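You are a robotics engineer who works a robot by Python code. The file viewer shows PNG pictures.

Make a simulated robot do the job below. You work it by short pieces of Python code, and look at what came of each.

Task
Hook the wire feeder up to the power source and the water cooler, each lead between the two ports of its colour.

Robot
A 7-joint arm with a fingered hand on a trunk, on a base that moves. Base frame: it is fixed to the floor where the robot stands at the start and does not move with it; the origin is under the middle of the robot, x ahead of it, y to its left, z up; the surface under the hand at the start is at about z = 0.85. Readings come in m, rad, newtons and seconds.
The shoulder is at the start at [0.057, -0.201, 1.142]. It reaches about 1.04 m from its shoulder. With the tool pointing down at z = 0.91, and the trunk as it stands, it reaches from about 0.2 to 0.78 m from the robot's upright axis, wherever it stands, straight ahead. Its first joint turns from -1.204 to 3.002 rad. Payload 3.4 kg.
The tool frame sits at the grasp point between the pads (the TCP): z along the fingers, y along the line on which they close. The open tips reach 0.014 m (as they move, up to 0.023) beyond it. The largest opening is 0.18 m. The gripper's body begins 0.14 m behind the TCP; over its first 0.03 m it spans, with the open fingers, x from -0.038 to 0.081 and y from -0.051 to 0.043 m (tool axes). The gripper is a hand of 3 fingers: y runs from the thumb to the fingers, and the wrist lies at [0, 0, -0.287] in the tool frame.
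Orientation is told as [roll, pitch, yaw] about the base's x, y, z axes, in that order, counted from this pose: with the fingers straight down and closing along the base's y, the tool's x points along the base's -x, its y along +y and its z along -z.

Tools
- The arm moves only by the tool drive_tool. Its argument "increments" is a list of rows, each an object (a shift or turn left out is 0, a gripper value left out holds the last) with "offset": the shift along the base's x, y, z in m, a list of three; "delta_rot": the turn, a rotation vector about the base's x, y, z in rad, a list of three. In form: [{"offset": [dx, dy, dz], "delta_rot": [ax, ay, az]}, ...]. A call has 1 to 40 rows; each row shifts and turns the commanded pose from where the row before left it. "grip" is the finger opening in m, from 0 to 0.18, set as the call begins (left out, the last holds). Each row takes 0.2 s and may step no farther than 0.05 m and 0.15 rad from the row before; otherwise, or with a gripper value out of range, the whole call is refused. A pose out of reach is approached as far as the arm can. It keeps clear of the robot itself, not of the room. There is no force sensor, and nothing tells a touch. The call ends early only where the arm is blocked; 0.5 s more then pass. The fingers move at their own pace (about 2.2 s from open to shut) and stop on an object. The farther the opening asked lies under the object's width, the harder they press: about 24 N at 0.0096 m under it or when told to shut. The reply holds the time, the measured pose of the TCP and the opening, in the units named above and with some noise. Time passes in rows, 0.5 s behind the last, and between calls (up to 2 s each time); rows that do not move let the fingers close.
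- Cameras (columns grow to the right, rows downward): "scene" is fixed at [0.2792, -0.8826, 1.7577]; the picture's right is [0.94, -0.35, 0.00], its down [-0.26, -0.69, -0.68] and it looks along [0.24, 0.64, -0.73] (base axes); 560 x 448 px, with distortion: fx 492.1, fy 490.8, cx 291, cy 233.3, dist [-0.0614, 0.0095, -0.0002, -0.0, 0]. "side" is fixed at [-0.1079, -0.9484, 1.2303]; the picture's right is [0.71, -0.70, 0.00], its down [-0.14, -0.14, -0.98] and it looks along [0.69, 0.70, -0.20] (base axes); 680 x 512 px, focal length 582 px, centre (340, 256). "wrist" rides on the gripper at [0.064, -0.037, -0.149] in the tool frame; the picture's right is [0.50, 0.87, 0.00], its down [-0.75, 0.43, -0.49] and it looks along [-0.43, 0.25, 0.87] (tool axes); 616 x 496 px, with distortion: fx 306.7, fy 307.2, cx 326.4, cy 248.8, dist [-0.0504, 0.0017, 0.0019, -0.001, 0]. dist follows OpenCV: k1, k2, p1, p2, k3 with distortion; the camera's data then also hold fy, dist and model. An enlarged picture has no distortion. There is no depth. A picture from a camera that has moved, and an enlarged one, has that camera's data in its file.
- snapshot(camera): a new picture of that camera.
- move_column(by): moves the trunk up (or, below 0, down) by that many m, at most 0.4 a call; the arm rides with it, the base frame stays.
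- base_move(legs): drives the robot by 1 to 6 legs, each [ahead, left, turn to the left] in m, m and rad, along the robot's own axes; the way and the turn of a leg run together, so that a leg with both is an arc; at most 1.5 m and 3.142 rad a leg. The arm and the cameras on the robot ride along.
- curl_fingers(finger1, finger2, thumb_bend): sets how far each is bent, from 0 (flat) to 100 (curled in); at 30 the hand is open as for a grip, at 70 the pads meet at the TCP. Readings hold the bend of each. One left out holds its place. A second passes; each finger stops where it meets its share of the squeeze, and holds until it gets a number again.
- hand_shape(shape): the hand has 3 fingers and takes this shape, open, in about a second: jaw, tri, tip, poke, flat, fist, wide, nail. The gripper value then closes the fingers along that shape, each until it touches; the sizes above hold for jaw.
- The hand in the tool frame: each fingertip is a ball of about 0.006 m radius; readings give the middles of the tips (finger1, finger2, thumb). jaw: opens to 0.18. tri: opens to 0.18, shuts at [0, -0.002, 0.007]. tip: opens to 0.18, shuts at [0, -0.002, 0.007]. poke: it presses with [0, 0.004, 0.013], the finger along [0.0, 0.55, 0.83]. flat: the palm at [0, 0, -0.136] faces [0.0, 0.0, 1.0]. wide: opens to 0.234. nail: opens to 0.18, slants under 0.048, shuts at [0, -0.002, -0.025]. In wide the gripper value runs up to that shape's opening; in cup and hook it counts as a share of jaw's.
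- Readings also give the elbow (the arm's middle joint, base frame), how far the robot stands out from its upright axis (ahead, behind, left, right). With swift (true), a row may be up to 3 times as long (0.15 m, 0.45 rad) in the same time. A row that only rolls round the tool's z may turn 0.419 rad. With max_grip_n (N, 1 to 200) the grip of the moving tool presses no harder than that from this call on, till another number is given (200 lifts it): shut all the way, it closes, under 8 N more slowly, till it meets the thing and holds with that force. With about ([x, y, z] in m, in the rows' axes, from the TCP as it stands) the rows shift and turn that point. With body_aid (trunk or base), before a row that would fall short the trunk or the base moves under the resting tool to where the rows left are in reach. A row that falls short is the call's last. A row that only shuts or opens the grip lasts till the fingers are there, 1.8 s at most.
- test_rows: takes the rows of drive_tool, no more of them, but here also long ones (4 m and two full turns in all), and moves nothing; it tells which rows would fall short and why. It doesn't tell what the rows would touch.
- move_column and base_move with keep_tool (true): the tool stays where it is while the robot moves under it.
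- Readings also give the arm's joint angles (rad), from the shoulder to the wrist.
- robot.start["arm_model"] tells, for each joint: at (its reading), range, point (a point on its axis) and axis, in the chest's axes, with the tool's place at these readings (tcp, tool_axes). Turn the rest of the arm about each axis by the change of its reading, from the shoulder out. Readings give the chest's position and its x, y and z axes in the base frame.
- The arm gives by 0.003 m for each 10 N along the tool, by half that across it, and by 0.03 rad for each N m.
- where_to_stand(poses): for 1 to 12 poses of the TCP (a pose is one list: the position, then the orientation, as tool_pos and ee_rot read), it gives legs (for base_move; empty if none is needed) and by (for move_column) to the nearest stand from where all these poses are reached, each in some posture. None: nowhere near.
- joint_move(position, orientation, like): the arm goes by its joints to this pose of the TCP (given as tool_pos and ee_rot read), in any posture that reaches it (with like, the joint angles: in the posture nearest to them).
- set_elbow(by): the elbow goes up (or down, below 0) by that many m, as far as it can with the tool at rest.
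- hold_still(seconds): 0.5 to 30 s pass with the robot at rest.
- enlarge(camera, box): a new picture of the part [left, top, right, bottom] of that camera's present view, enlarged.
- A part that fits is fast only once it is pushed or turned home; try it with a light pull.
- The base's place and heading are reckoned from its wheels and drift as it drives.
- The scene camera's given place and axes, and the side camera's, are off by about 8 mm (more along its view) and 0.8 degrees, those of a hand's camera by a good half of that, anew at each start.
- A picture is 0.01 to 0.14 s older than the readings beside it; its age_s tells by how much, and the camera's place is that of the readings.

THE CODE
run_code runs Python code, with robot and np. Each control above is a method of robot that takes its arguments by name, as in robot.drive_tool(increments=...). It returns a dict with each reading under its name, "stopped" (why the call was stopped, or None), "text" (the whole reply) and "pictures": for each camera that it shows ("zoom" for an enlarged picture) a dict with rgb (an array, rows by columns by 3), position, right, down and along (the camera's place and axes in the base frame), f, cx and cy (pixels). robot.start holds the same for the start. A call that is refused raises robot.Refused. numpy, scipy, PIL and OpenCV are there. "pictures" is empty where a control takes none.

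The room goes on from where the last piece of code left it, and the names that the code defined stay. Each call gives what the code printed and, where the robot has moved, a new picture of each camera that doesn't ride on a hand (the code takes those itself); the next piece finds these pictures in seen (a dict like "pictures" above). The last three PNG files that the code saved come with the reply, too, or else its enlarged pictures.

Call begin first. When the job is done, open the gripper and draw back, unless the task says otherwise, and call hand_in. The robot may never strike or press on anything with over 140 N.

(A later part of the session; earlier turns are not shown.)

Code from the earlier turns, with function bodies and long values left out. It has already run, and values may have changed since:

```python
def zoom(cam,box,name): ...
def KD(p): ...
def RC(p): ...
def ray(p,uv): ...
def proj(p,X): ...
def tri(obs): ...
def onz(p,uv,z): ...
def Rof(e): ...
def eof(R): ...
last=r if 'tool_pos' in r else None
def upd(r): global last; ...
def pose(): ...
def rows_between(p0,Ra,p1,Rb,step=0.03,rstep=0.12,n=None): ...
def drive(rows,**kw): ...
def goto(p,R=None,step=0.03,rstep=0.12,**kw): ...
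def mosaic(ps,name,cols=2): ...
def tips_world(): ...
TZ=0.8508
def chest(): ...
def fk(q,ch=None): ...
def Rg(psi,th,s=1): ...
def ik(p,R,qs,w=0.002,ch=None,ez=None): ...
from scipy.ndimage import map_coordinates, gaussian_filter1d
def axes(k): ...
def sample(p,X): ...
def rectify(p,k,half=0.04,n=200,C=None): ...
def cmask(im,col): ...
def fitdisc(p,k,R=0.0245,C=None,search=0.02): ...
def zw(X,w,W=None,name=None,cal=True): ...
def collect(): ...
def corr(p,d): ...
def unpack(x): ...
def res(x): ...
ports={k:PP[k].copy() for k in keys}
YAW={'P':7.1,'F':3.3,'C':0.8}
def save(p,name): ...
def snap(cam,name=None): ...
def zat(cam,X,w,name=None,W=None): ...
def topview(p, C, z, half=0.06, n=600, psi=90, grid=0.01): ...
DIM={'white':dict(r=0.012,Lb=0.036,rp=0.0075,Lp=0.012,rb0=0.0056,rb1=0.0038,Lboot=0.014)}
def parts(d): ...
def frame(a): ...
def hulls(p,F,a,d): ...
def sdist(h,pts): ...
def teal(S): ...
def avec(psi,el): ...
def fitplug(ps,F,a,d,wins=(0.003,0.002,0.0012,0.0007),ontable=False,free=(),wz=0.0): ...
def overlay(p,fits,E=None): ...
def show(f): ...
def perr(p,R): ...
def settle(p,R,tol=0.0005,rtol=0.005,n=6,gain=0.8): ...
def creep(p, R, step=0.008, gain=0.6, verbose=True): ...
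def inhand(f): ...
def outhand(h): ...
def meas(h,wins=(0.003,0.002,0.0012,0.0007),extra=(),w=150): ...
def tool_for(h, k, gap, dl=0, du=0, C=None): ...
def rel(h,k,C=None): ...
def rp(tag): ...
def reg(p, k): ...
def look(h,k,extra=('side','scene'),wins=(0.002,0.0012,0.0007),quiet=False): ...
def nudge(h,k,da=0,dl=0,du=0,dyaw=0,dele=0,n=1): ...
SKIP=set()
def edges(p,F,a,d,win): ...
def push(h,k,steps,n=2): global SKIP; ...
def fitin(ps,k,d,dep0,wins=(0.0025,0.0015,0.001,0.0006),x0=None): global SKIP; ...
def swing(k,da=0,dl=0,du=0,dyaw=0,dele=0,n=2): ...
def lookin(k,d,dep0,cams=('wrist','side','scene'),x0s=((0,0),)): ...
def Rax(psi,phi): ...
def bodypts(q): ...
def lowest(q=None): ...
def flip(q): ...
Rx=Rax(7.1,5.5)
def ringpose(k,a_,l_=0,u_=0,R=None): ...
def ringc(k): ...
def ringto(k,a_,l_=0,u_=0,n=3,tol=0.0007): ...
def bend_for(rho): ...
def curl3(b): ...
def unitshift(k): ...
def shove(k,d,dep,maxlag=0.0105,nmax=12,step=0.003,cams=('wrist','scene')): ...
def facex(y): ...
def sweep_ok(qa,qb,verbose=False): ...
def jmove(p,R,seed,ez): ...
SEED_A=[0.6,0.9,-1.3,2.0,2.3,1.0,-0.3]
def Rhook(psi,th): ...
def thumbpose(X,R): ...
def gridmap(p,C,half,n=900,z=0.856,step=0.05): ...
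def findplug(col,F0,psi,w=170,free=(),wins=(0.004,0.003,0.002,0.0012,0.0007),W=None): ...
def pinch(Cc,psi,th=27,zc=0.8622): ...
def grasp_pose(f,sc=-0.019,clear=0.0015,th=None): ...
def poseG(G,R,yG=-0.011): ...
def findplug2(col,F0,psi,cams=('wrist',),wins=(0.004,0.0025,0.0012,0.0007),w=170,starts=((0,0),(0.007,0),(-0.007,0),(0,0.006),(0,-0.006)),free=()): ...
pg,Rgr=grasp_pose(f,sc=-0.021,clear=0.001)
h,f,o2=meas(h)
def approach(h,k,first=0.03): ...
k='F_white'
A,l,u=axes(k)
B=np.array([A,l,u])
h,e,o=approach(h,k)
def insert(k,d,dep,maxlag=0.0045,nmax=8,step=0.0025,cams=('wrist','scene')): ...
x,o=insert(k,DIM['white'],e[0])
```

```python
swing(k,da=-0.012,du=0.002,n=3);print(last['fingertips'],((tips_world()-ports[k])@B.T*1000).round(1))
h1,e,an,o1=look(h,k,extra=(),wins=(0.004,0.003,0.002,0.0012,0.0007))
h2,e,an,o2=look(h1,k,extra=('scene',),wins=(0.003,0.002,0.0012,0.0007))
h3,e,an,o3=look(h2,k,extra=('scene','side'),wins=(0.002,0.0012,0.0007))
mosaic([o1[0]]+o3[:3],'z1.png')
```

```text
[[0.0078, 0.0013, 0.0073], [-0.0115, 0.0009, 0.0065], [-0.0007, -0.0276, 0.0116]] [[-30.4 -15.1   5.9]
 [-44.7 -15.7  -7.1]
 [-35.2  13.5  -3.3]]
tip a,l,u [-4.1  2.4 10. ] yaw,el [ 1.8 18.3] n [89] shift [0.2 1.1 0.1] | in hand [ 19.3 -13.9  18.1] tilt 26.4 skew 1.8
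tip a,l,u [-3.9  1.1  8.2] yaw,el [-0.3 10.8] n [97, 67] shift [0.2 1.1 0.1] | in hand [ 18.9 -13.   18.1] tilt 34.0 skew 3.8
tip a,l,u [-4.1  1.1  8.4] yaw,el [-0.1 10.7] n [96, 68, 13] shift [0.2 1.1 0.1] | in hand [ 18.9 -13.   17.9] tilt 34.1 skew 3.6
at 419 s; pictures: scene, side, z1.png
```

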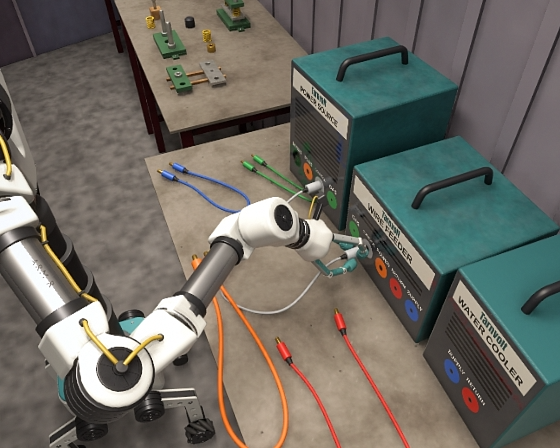

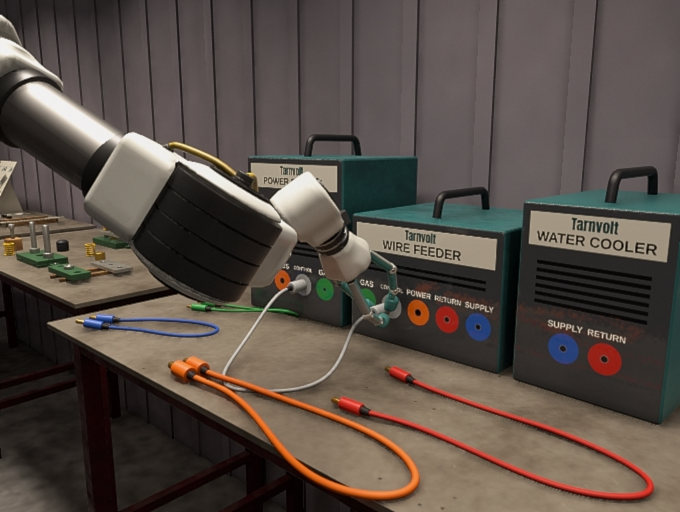

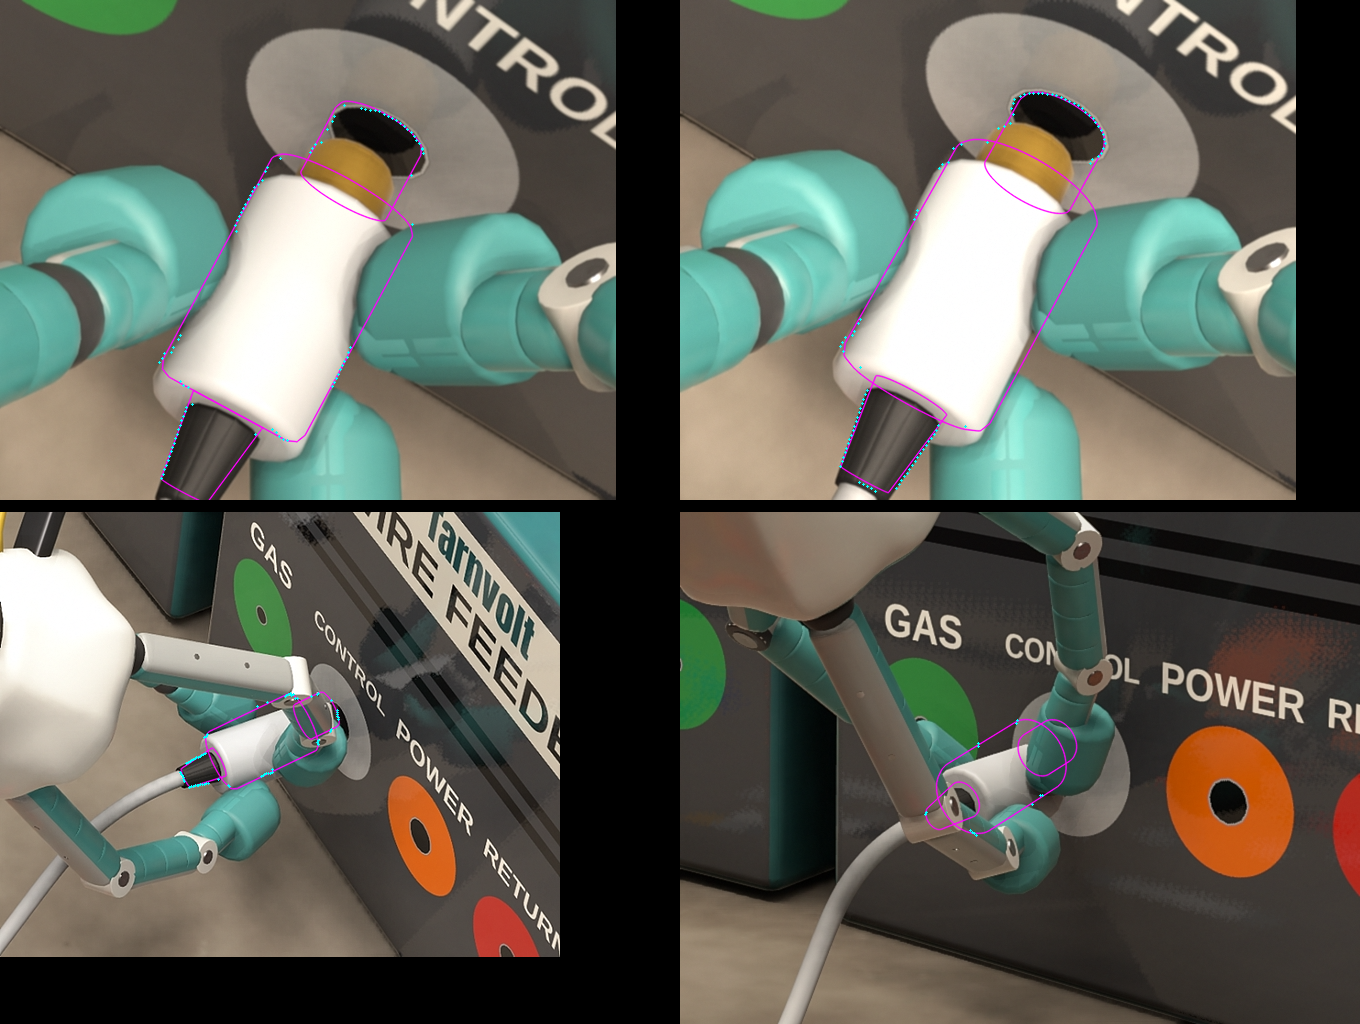

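```python
def member(S,part,col):
    r,g,b=S[...,0],S[...,1],S[...,2];mx=S.max(-1)+1e-6;mn=S.min(-1)
    if part=='pin': return ((r-b)>0.42*r)&(g>0.56*r)&(g<1.02*r)&(r>55)
    if part=='boot': return (mx<88)&((mx-mn)<22)
    if col=='white': return (mn>105)&((mx-mn)<0.17*mx)
    if col=='green': return (g>1.25*r)&(g>1.3*b)
    if col=='blue': return (b>1.3*r)&(b>1.15*g)
    if col=='red': return (r>1.8*g)&(r>1.8*b)
    if col=='orange': return (r>1.5*g)&(r>2*b)
def colof(d): return min(DIM,key=lambda c:abs(DIM[c]['r']-d['r'])+abs(DIM[c]['rp']-d['rp'])+(0 if DIM[c].get('id')==d.get('id') else 1))
DIM['white']['id']=0
def edges(p,F,a,d,win):
    col=colof(d);H=hulls(p,F,a,d);sc=p['f']/((F-p['position'])@p['along']);im=p['rgb'].astype(float);out={}
    for k,h in H.items():
        hh=np.r_[h,h[:1]];L=np.r_[0,np.cumsum(np.linalg.norm(np.diff(hh,axis=0),axis=1))]
        t=np.arange(0,L[-1],0.0007*sc);P=np.c_[np.interp(t,L,hh[:,0]),np.interp(t,L,hh[:,1])]
        _,N=sdist(h,P);ok=np.ones(len(P),bool)
        for k2,h2 in H.items():
            if k2!=k and not(k=='boot' and k2=='body' and a@(F-p['position'])>0.45*np.linalg.norm(F-p['position'])): ok&=sdist(h2,P)[0]>0.0008*sc
        ds=0.00008;m=int((win+0.0012)/ds);o=np.arange(-m,m+1)*ds*sc;Q=P[:,None]+N[:,None]*o[None,:,None]
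        S=np.stack([map_coordinates(im[...,c],[Q[...,1]-.5,Q[...,0]-.5],order=1,cval=np.nan) for c in range(3)],-1)
        ok&=~np.isnan(S).any((1,2));S=np.nan_to_num(S)
        ch=S/(S.sum(-1,keepdims=True)+30)*600;Fe=np.concatenate([ch,S.mean(-1,keepdims=True)*0.7],-1)
        G=np.linalg.norm(gaussian_filter1d(Fe,max(1,0.8/(o[1]-o[0])),axis=1,order=1),axis=-1)/(o[1]-o[0])
        M=member(S,k,col).astype(float);T=teal(S).astype(float)
        def wmean(X,a0,a1): return np.mean([np.roll(X,-j,axis=1) for j in range(a0,a1)],0)
        G=G*(wmean(M,-13,-4)>0.6)*(wmean(M,5,13)<(1.1 if k=='boot' else 0.6))
        if k=='body': G=G*(wmean(T,4,14)<0.3)
        G[:,abs(o)>win*sc]=0;i=G.argmax(1)
        ok&=(G.max(1)>3)&(abs(o[i])<win*sc*0.93)
        out[k]=Q[np.arange(len(P)),i][ok] if k not in SKIP else np.zeros((0,2))
    return out,sc
def prior_h(d,sc=-0.021,tilt=42):
    ft=np.array(last['fingertips']);m=(ft[0]+ft[1])/2;t=np.radians(tilt);a=np.array([np.cos(t),0.05,np.sin(t)]);a/=np.linalg.norm(a)
    G=np.array([m[0],(m[1]+ft[2,1])/2,m[2]]);return dict(F=G-sc*a,a=a,d=d)
def offgrip(h):
    ft=np.array(last['fingertips']);m=(ft[0]+ft[1])/2;v=h['F']-m;a=h['a'];n=np.array([a[2],0,-a[0]]);return round(-(v@a)*1e3,1),round((v@n)*1e3,1)
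h0=prior_h(DIM['white'],-0.021,46)
h1,e,an,o1=look(h0,k,extra=(),wins=(0.005,0.003,0.002,0.0012,0.0007));print(offgrip(h1))
h2,e,an,o2=look(h1,k,extra=('scene',),wins=(0.003,0.002,0.0012,0.0007));print(offgrip(h2))
h3,e,an,o3=look(h2,k,extra=('scene','side'),wins=(0.002,0.0012,0.0007));print(offgrip(h3))
mosaic([o1[0]]+o3[:3],'z1.png')
```

```text
tip a,l,u [-5.8  1.7 -0.7] yaw,el [ 0.3 -0.7] n [157] shift [0.2 1.1 0.1] | in hand [ 12.8 -13.6  21.3] tilt 45.5 skew 3.2
(np.float64(-19.7), np.float64(0.4))
tip a,l,u [-5.2  1.6 -1.3] yaw,el [0.5 0.5] n [161, 63] shift [0.2 1.1 0.1] | in hand [ 12.6 -13.4  22.3] tilt 44.3 skew 3.0
(np.float64(-20.3), np.float64(-1.0))
tip a,l,u [-5.2  1.4 -2.4] yaw,el [ 0.3 -0.5] n [161, 62, 39] shift [0.2 1.1 0.1] | in hand [ 12.  -13.3  22.9] tilt 45.3 skew 3.2
(np.float64(-20.3), np.float64(-1.5))
at 419 s; pictures: z1.png
```

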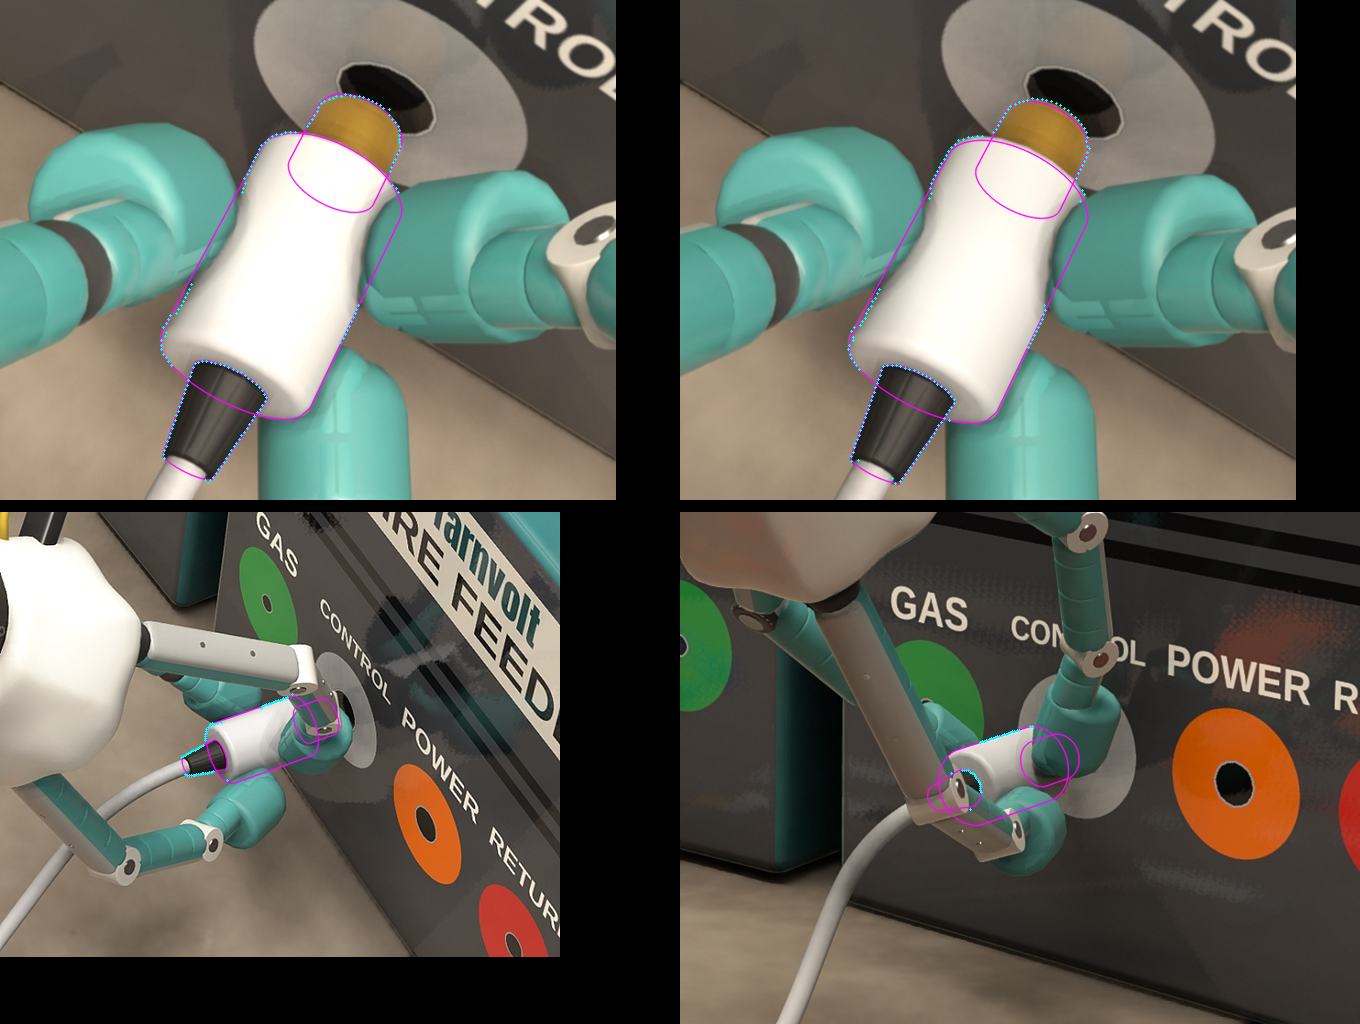

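```python
def align(h,k,cams=('scene',),gap=-0.0015,ub=0.0003,n=6):
    for i in range(n):
        h,e,an,o=look(h,k,extra=cams,wins=(0.003,0.002,0.0012,0.0007))
        if abs(e[1])<0.0006 and abs(e[2]-ub)<0.0007 and e[0]>gap-0.0015: break
        nudge(h,k,0.7*(gap-e[0]),-0.8*e[1],-0.8*(e[2]-ub),n=1)
    return h,e,an,o
h,e,an,o=align(h2,k,gap=-0.002)
mosaic(o+[zat('side',ports[k]-0.025*A,114)],'z1.png')
```

```text
tip a,l,u [-5.3  1.4 -2.3] yaw,el [ 0.3 -0.5] n [161, 62] shift [0.2 1.1 0.1] | in hand [ 12.  -13.3  22.8] tilt 45.2 skew 3.2
tip a,l,u [-3.5 -0.4 -0.4] yaw,el [0.4 0.2] n [156, 65] shift [-0.7  0.   0.6] | in hand [ 12.1 -13.6  22.7] tilt 44.4 skew 3.2
tip a,l,u [-2.5 -0.1  0.1] yaw,el [0.3 0.4] n [154, 62] shift [-0.6  0.7 -0. ] | in hand [ 13.4 -13.9  22.8] tilt 44.2 skew 3.2
at 421 s; pictures: scene, side, z1.png
```

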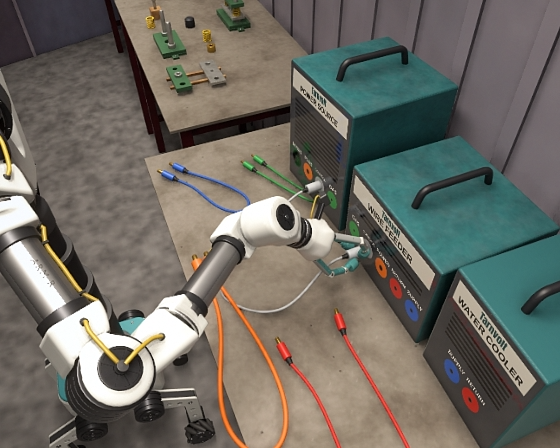

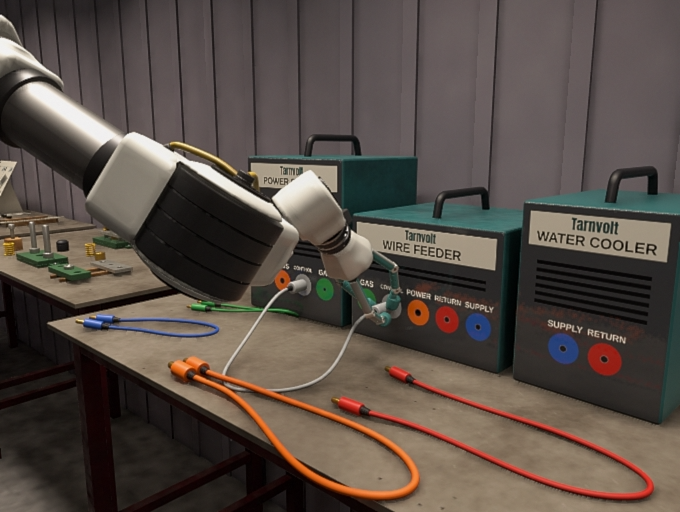

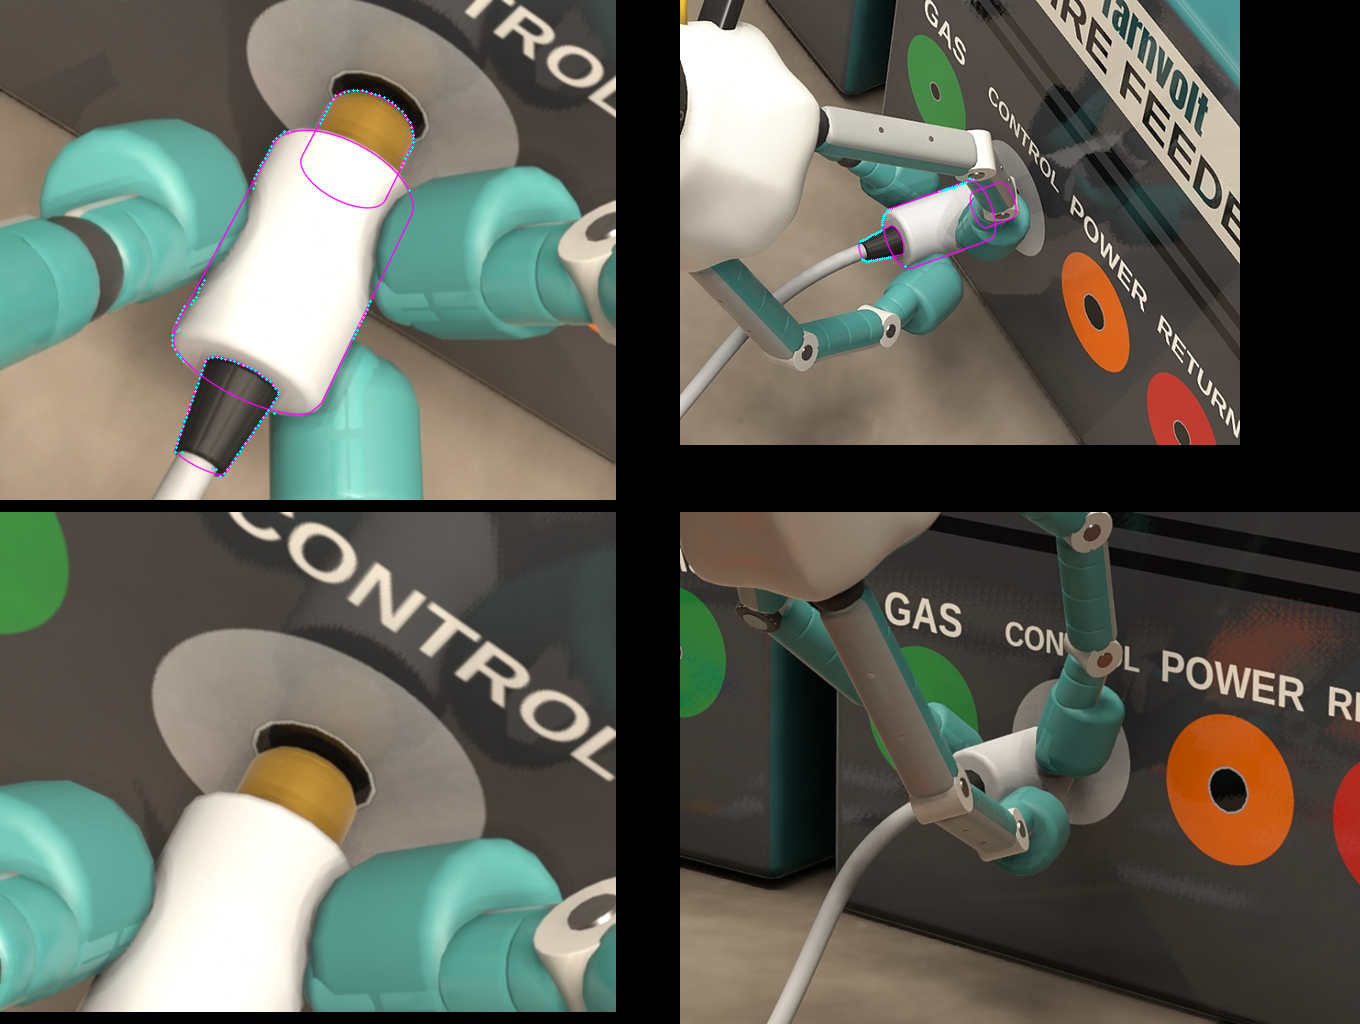

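```python
def enter(h,k,e,cams=('scene',),n=4):
    A,l,u=axes(k);pa,_=pose();tot=0;e0=e[0];ims=[]
    for i in range(n):
        g=0.5 if e[0]<0 else 0
        nudge(h,k,0.002,-g*e[1],-g*(e[2]-0.0003),n=1);tot+=0.002
        print('cmd %.1f moved'%(tot*1e3),(np.array([A,l,u])@(pose()[0]-pa)*1000).round(1),end=' ')
        h,e,an,o=look(h,k,extra=cams,wins=(0.003,0.002,0.0012,0.0007));ims=o
        if e[0]>0.0012 or tot-(e[0]-e0)>0.0035: break
    return h,e,ims
h,e,o=enter(h,k,e)
mosaic(o,'z1.png')
```

```text
cmd 2.0 moved [ 2.3 -0.9 -1.1] tip a,l,u [-1.1 -0.2  0.2] yaw,el [ 0.3 -0.2] n [158, 66] shift [-1.2  1.6 -0.1] | in hand [ 14.  -13.7  21.6] tilt 44.8 skew 3.2
cmd 4.0 moved [ 5.2  0.4 -1. ] tip a,l,u [0.  0.7 0.5] yaw,el [0.5 0.7] n [155, 65] shift [-0.6  0.5 -0.5] | in hand [ 12.8 -14.5  19.7] tilt 43.9 skew 3.1
cmd 6.0 moved [ 4.4 -1.5  1. ] tip a,l,u [1.5 0.1 0. ] yaw,el [0.4 0. ] n [154, 67] shift [-0.4  0.6  0. ] | in hand [ 12.3 -15.6  23.2] tilt 44.6 skew 3.2
at 422 s; pictures: scene, side, z1.png
```

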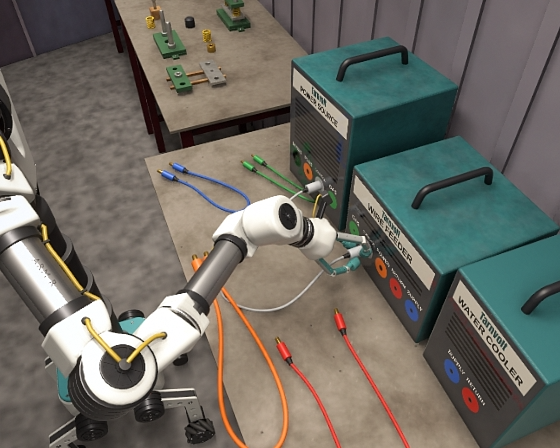

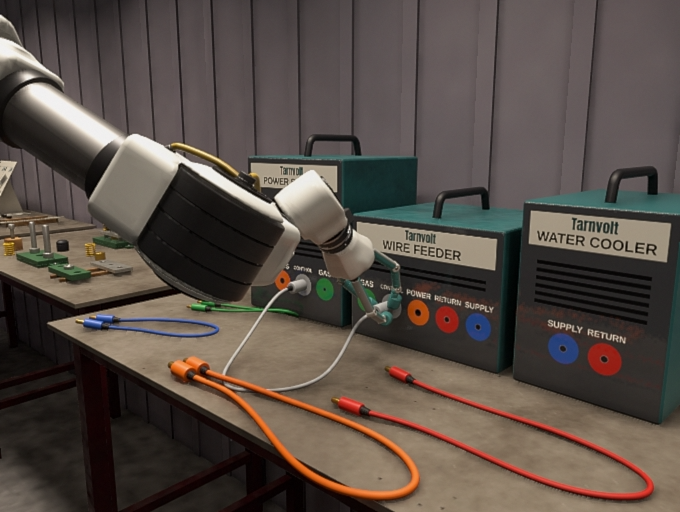

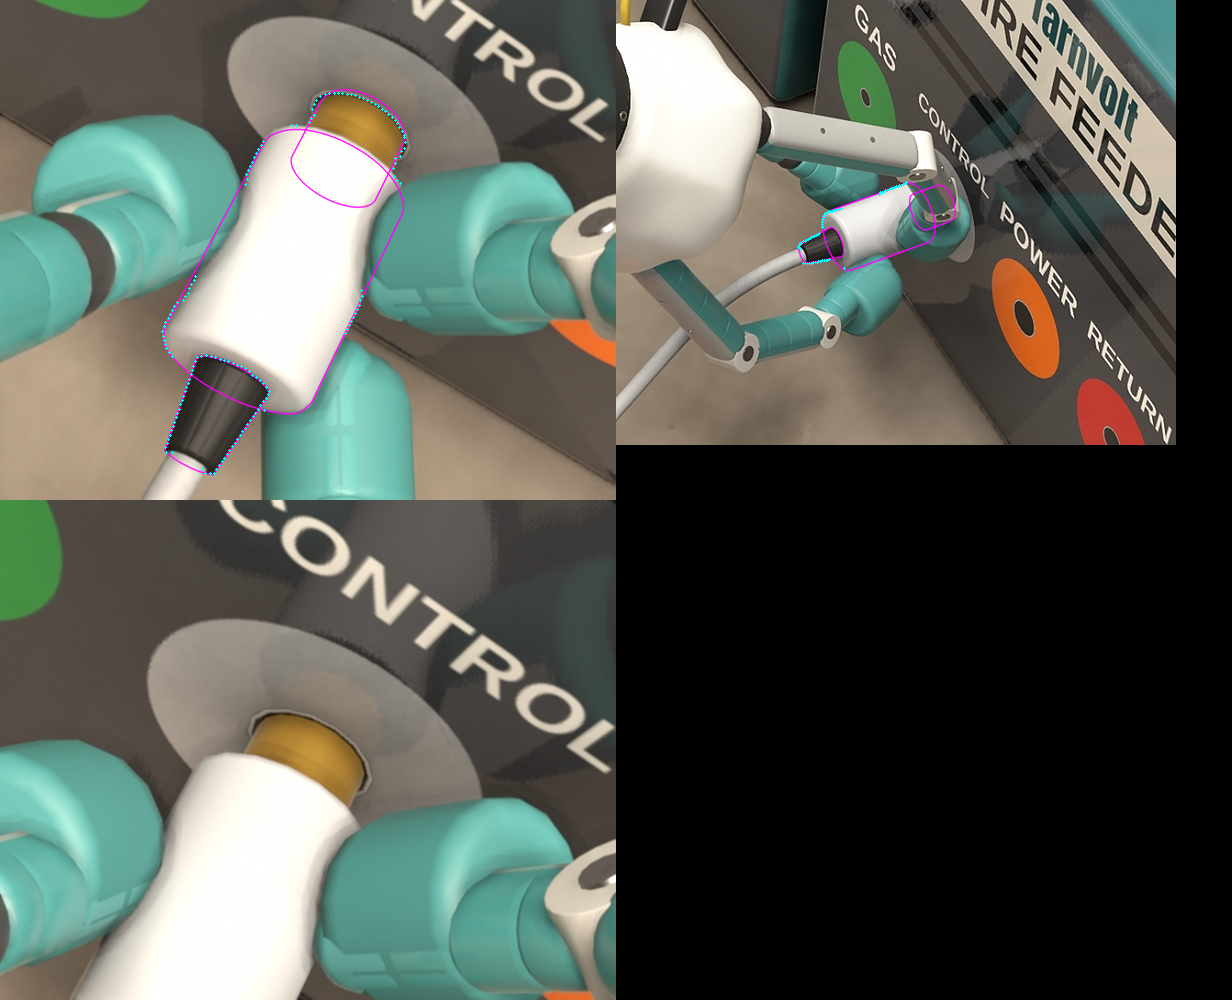

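```python
x,o=insert(k,DIM['white'],e[0],maxlag=0.005)
print(last['fingertips'])
mosaic(o,'z1.png')
```

```text
cmd 2.5 moved [ 2.7  0.8 -1.5] finger give 1.0 | depth 2.7 of 11.9 yaw 0.8 el -0.1 off 0.2 0.0 score 178 tips [[-20.6, -17.4, 6.8], [-34.6, -17.7, -7.2], [-25.2, 12.9, -1.8]]
cmd 5.0 moved [ 4.8  2.5 -0.2] finger give 1.0 | depth 4.7 of 11.9 yaw 0.4 el 0.7 off 0.1 0.0 score 168 tips [[-18.5, -15.8, 8.1], [-32.4, -16.0, -5.9], [-23.0, 14.6, -0.4]]
cmd 7.5 moved [ 5.2  2.4 -0.3] finger give 1.7 | depth 5.5 of 11.9 yaw -0.0 el 0.3 off 0.1 0.1 score 166 tips [[-19.9, -15.7, 8.5], [-32.0, -16.2, -6.0], [-22.6, 14.4, -0.6]]
cmd 10.0 moved [ 5.7  2.1 -1.8] finger give 1.8 | depth 6.2 of 11.9 yaw -0.9 el 1.4 off 0.2 0.1 score 139 tips [[-19.4, -16.0, 7.0], [-32.6, -15.7, -8.4], [-22.1, 14.1, -2.1]]
cmd 12.5 moved [ 8.  2. -2.] finger give 1.7 | depth 6.5 of 11.9 yaw -1.3 el 2.8 off 0.2 -0.0 score 139 tips [[-17.1, -16.1, 6.8], [-30.1, -15.5, -7.5], [-19.8, 14.1, -2.3]]
cmd 15.0 moved [ 9.5  2.2 -0.3] finger give 3.4 | depth 7.1 of 11.9 yaw -1.5 el 1.6 off 0.1 0.2 score 141 tips [[-17.3, -15.8, 6.7], [-28.9, -15.6, -6.1], [-18.4, 14.2, -0.6]]
[[0.0044, 0.0007, 0.0057], [-0.0128, -0.0003, 0.0068], [0.0001, -0.0293, 0.0115]]
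at 427 s; pictures: scene, side, z1.png
```

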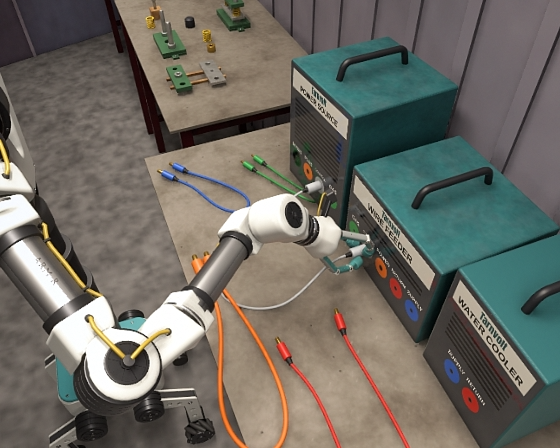

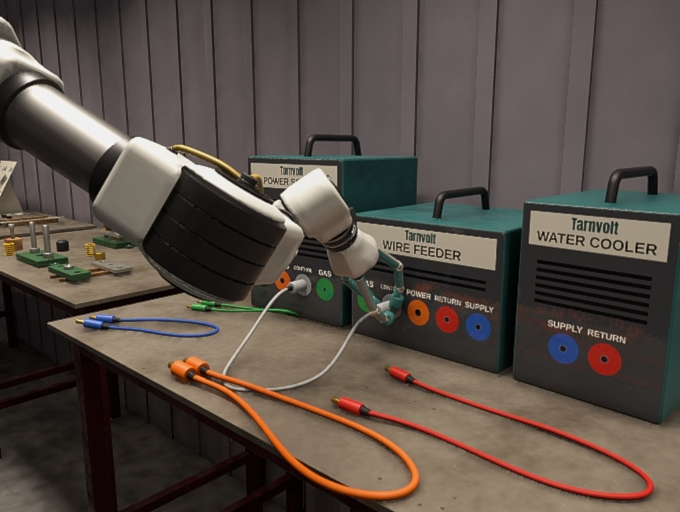

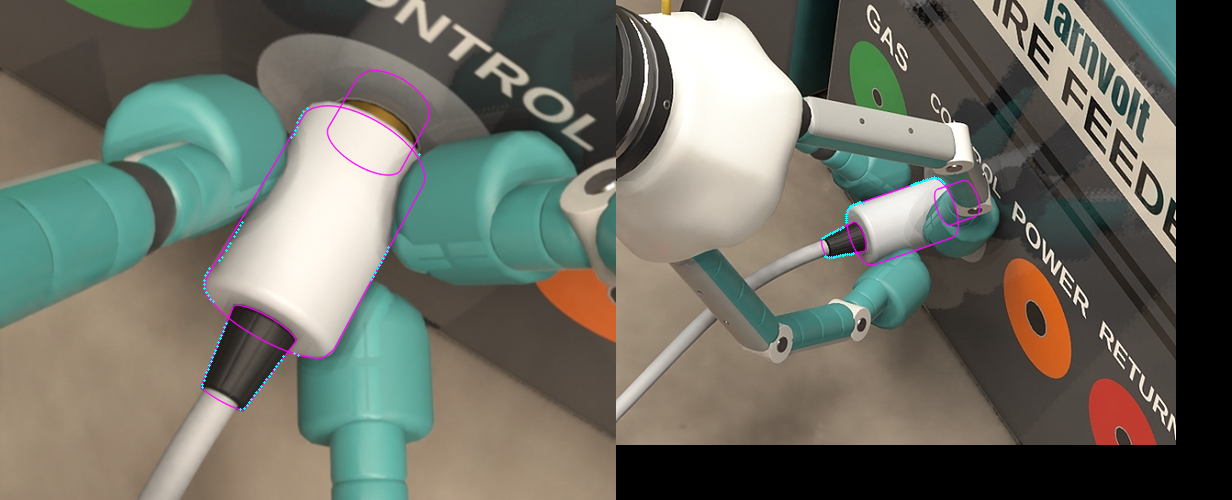

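```python
def release(k,unload=0.005):
    A,l,u=axes(k)
    swing(k,da=-unload,n=2)
    upd(robot.curl_fingers(finger1=67,finger2=66,thumb_bend=57))
    swing(k,dl=-0.002,da=-0.002,n=1)
    drive([{'offset':(-0.003*A+0.010*u).tolist()}]*6)
release(k)
x,f,o=lookin(k,DIM['white'],[0.005,0.007],x0s=((0,3),),cams=('wrist','scene','side'))
def to_axial(k,phi=5.5):
    global Rx
    Rx=Rax(YAW[k[0]],phi);p0,Ra=pose();ph=np.array([0.56,ports[k][1]-0.015,1.04])
    goto(ph,Ra)
    curl3(63)
    jmove(ph,Rx,SEED_A,1.15)
to_axial(k)
mosaic(o,'z1.png')
```

```text
depth 7.3 of 11.9 yaw -1.7 el 1.3 off -0.1 0.3 score 231 tips [[-28.6, -25.5, 71.1], [-46.3, -27.6, 53.1], [-39.6, 18.5, 62.1]]
at [ 0.558  -0.2856  1.0399] err [-0.002   0.0016 -0.0001] rot err 0.000 open 0.0308
jmove to [-0.18  1.12 -0.28  2.35  2.63  0.75 -0.63] ik 0.0001 clear table 0.113 faces 0.12
[0.5602, -0.2873, 1.041] [-0.173, 1.145, -0.311, 2.368, 2.606, 0.778, -0.593] [0.0212, -0.5468, 1.1598]
at 438 s; pictures: scene, side, z1.png
```

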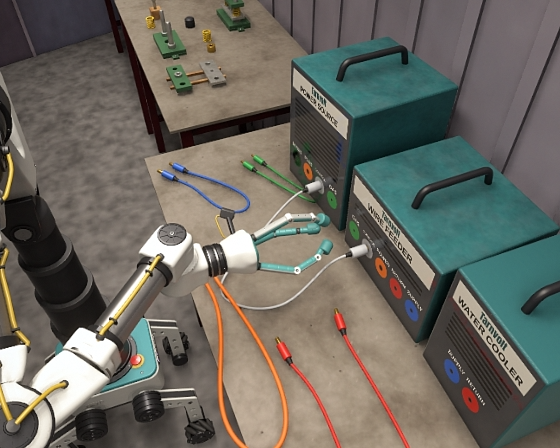

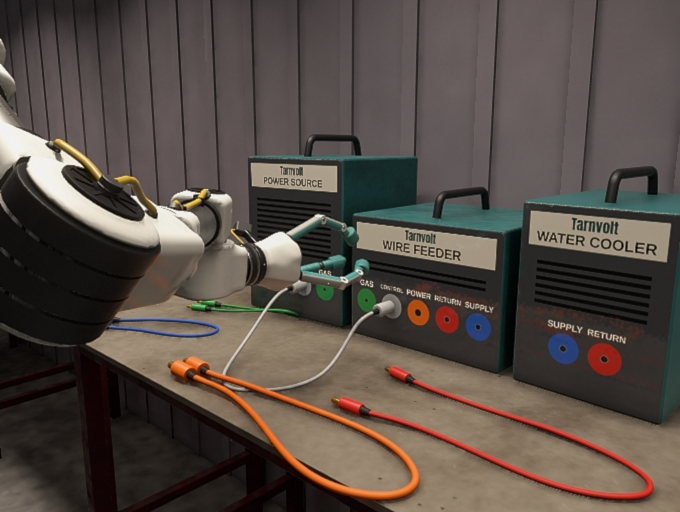

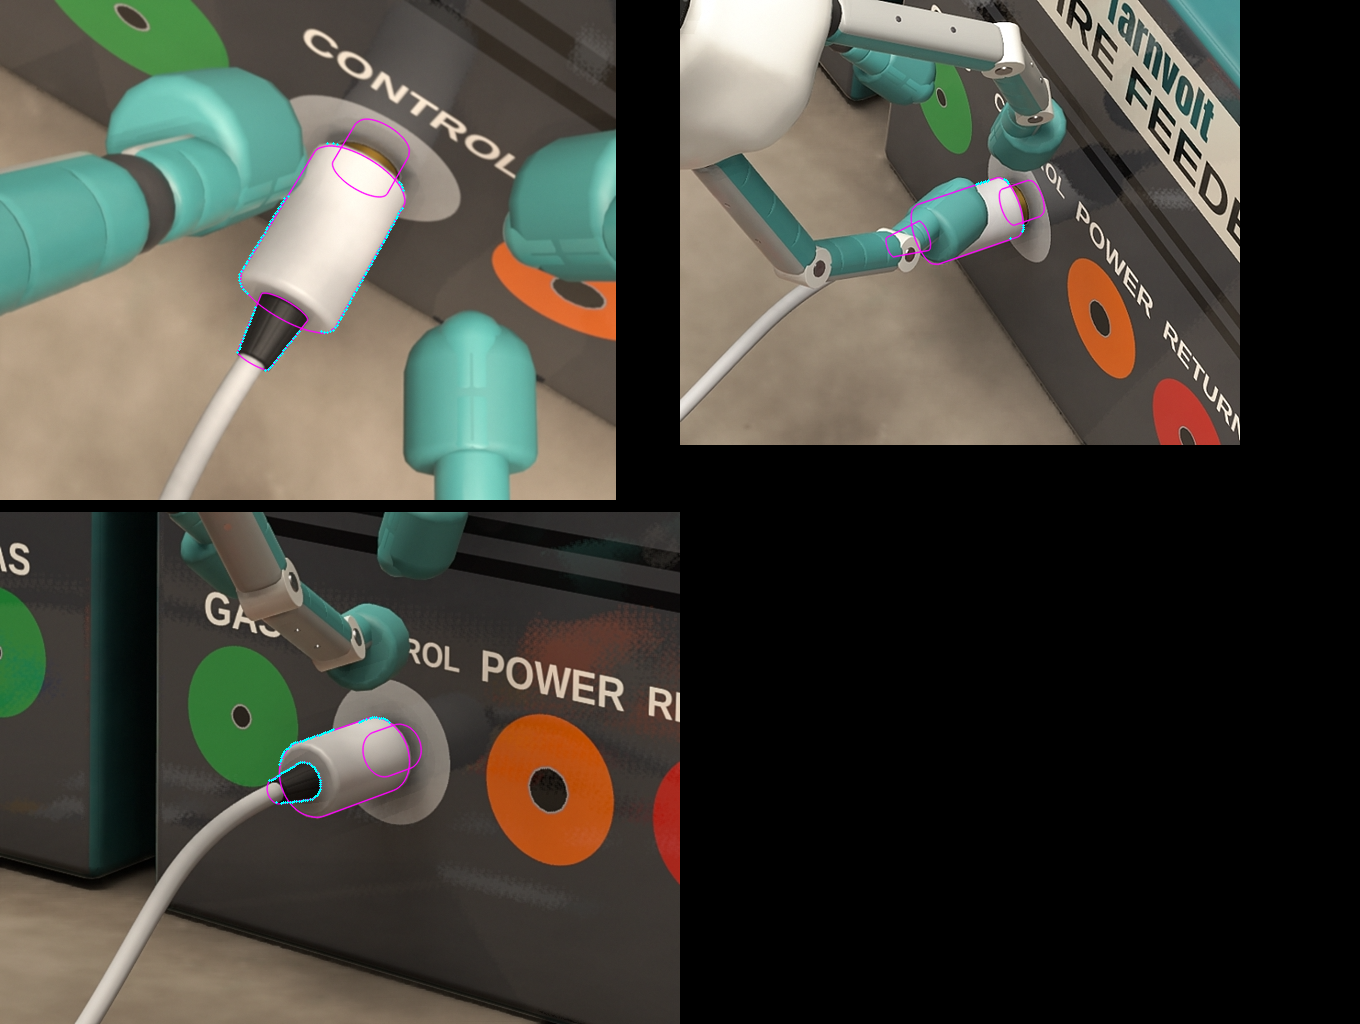

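```python
def ring_down(k,d,x,rho):
    a0=-(d['Lp']-x[0])-d['Lb']-0.012;l0=a0*x[1];u0=a0*x[2]
    goto(ringpose(k,a0-0.005,l0,0.05),Rx,step=0.02)
    goto(ringpose(k,a0,l0,0.018),Rx,step=0.012)
    creep(ringpose(k,a0,l0,u0),Rx,step=0.01,verbose=False)
    ringto(k,a0,l0*0.7,u0*0.7,n=2,tol=0.001)
    curl3(bend_for(rho));print(last['fingertips'],lowest())
def shove(k,d,dep,maxlag=0.0095,nmax=12,step=0.0025,cams=('wrist','scene')):
    A,l,u=axes(k);Bk=np.array([A,l,u]);pa,_=pose();tot=0;o=None;x=np.r_[dep,0,0,0,0];home=0
    for i in range(nmax):
        c=ringc(k)
        r=swing(k,da=step,dl=-0.3*c[1],du=-0.3*c[2],n=2);tot+=step;mv=Bk@(pose()[0]-pa);lag=tot-mv[0]
        ft=np.array(last['fingertips']);rho=np.hypot(ft[:,0],ft[:,1]);c=ringc(k)
        print('cmd %.1f lag %.1f ring'%(tot*1e3,lag*1e3),(c*1000).round(1),'rho',(rho*1000).round(1),end=' | ')
        if lag>0.002 or c[0]>-d['Lb']-0.006:
            x,f,o=lookin(k,d,[x[0],min(x[0]+0.002,d['Lp'])],cams=cams)
        else: print()
        home+=x[0]>d['Lp']-0.0009
        if r['stopped'] or lag>maxlag or c[0]>-d['Lb']+0.003 or abs(c[1:]).max()>0.005 or home>=2: break
    upd(robot.hold_still(seconds=0.5));lag=tot-A@(pose()[0]-pa)
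    x,f,o=lookin(k,d,[x[0],min(x[0]+0.002,d['Lp'])],cams=cams);print('lag %.1f'%(lag*1e3))
    return x,lag,o
def ring_off(k,d,lag,x):
    A,l,u=axes(k)
    swing(k,da=-max(lag,0)-0.0005,n=3);curl3(62)
    swing(k,da=-0.015,n=2)
    c=ringc(k);goto(ringpose(k,c[0]-0.015,0,0.06),Rx,step=0.015)
    x,f,o=lookin(k,d,[x[0]-0.001,d['Lp']-0.0005],cams=('scene','side'));print('unit shift',unitshift(k))
    return x,o
ring_down(k,DIM['white'],x,0.0118)
x,lag,o=shove(k,DIM['white'],x[0])
mosaic(o,'z1.png')
```

```text
at [ 0.6258 -0.2729  0.9751] err [ 0.0016  0.0015 -0.0015] rot err 0.008 open 0.0231
at [ 0.6274 -0.2762  0.9445] err [-0.0018 -0.0021 -0.0001] rot err 0.004 open 0.0231
ring [-51.8   0.8  -1.3]
[[0.0116, 0.007, 0.007], [-0.0107, 0.0063, 0.0068], [-0.0004, -0.0137, 0.0068]] {'elbow': 0.112, 'wrist': 0.035, 'fore': 0.116}
cmd 2.5 lag -0.5 ring [-48.4   1.9   0. ] rho [13.5 13.7 13.7] | 
cmd 5.0 lag -1.3 ring [-45.2   0.3  -0.3] rho [13.7 13.7 13.7] | 
cmd 7.5 lag 0.4 ring [-44.6   0.3  -0.1] rho [14.3 12.8 13.7] | 
cmd 10.0 lag 4.3 ring [-45.    1.6  -1. ] rho [12.2 12.6 13.7] | depth 7.6 of 11.9 yaw -1.2 el 2.1 off 0.5 -0.1 score 167 tips [[-43.0, 1.1, 11.7], [-45.6, -9.3, -7.1], [-46.5, 12.9, -7.5]]
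cmd 12.5 lag 2.8 ring [-42.4   1.2  -2.4] rho [13.3 14.1 13.7] | no disc
depth 6.4 of 11.9 yaw -1.7 el 2.3 off 0.6 -0.2 score 185 tips [[-42.0, 0.9, 11.4], [-42.8, -10.4, -9.4], [-42.5, 13.2, -9.2]]
cmd 15.0 lag 6.3 ring [-42.4  -0.3  -1.4] rho [13.4 14.4 14.1] | depth 8.0 of 11.9 yaw -0.7 el 4.3 off 0.6 0.0 score 170 tips [[-41.0, -0.8, 12.3], [-43.3, -12.3, -9.1], [-42.9, 12.1, -7.3]]
cmd 17.5 lag 3.9 ring [-37.   -0.8  -2.5] rho [12.9 14.7 13. ] | no disc
depth 11.1 of 11.9 yaw -0.2 el 4.0 off 0.8 -0.5 score 122 tips [[-35.9, -1.0, 10.7], [-37.9, -12.5, -9.5], [-37.1, 11.3, -8.8]]
cmd 20.0 lag 5.9 ring [-36.5  -0.8  -2. ] rho [12.9 14.7 13. ] | depth 11.0 of 11.9 yaw -0.4 el 3.8 off 0.1 0.1 score 156 tips [[-35.4, -1.0, 11.2], [-37.4, -12.6, -9.0], [-36.6, 11.2, -8.3]]
no disc
depth 9.9 of 11.9 yaw -0.3 el 4.0 off 0.5 -0.3 score 149 tips [[-37.4, -0.8, 11.9], [-39.4, -12.3, -8.3], [-38.6, 11.5, -7.6]]
lag 7.9
at 452 s; pictures: scene, side, z1.png
```

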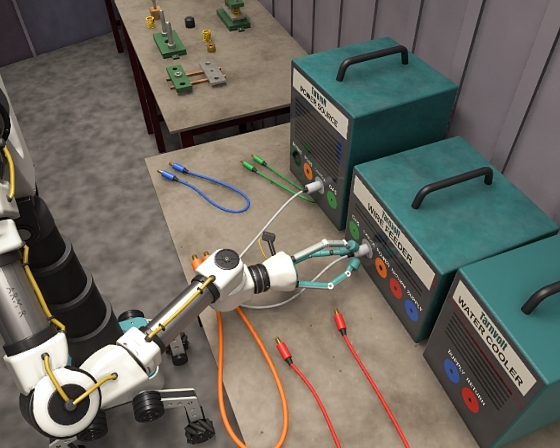

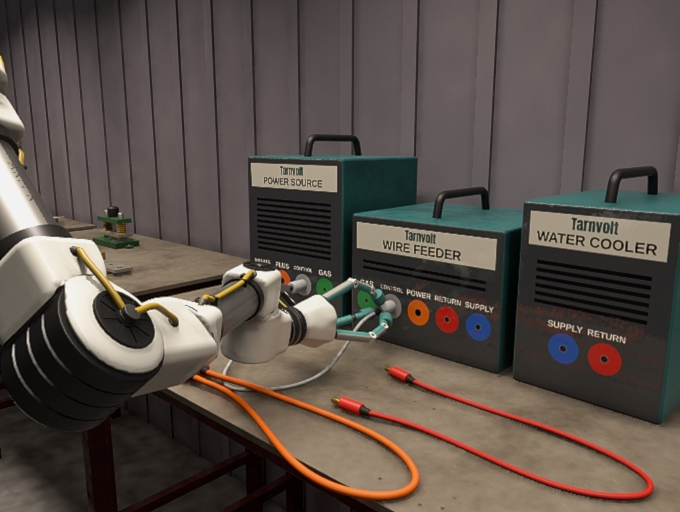

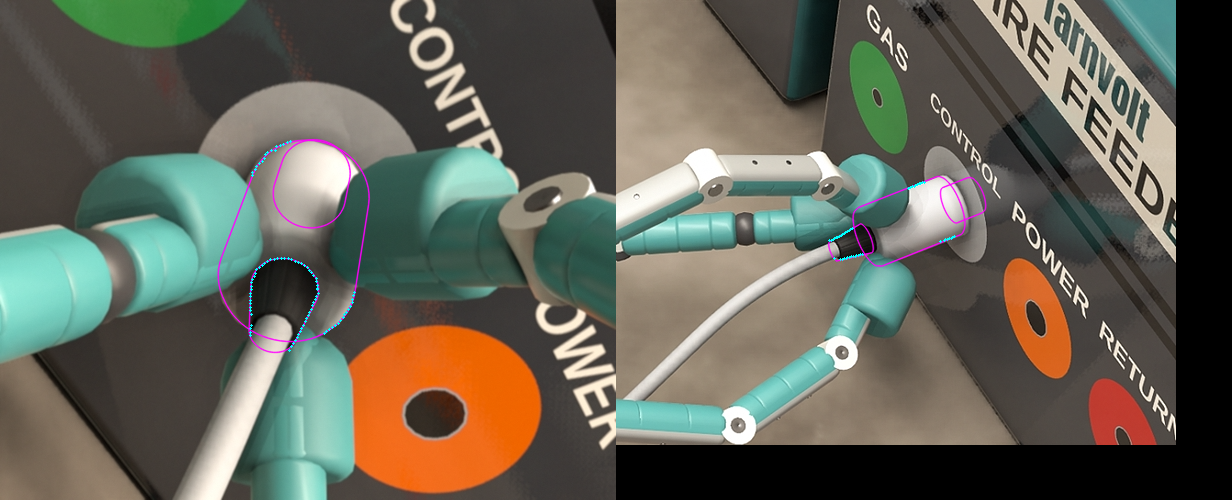

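```python
import inspect
names=['upd','pose','Rg','Rax','goto','drive','creep','settle','curl3','jmove','snap','zat','mosaic','fitplug','findplug2','grasp_pose','poseG','inhand','outhand','meas','prior_h','offgrip','tool_for','look','nudge','swing','approach','align','enter','insert','lookin','release','to_axial','ringpose','ringc','ringto','ring_down','shove','ring_off','pinch','thumbpose','topview','gridmap','lowest','tips_world','bend_for','overlay','show','axes']
names=['upd','pose','Rg','Rax','goto','drive','creep','settle','curl3','jmove','snap','zat','mosaic','fitplug','findplug2','grasp_pose','poseG']
names=['inhand','outhand','meas','prior_h','offgrip','tool_for','look','nudge','fitin','reg','unitshift','hulls','Rhook']
print(k,lag,ringc(k)*1000)
A,l,u=axes(k);pa,_=pose()
swing(k,du=0.002,n=2);print(ringc(k)*1000)
x,f,o=lookin(k,DIM['white'],[0.010,0.0115],cams=('wrist','scene'))
swing(k,da=0.002,n=2);upd(robot.hold_still(seconds=0.5));print(ringc(k)*1000)
lag=lag+0.002-A@(pose()[0]-pa);print(lag)
x,f,o=lookin(k,DIM['white'],[0.010,0.0115],cams=('wrist','scene'))
x,o2=ring_off(k,DIM['white'],lag,x)
mosaic(o+o2,'m.png')
```

```text
F_white 0.007925820421666218 [-38.47    -0.5636  -1.3399]
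[-37.7738  -0.7785  -1.183 ]
no disc
depth 11.1 of 11.9 yaw 0.0 el 2.1 off -0.1 0.3 score 148 tips [[-36.7, -0.8, 12.7], [-38.7, -12.9, -9.5], [-37.9, 11.4, -6.8]]
[-38.0241  -0.1429   0.5993]
0.008981261565145926
no disc
depth 9.0 of 11.9 yaw -0.5 el 1.1 off -0.1 0.3 score 131 tips [[-36.4, -0.0, 13.8], [-38.1, -12.9, -7.3], [-39.5, 12.5, -4.7]]
at [ 0.6133 -0.2771  0.9845] err [-0.0003 -0.0006 -0.0021] rot err 0.003 open 0.0274
depth 11.6 of 11.9 yaw 0.0 el -0.1 off 0.3 0.1 score 150 tips [[-65.9, 0.4, 82.9], [-69.5, -20.9, 46.0], [-69.9, 20.5, 45.8]]
unit shift [ 0.  -0.   0.1]
at 458 s; pictures: scene, side, m.png
```

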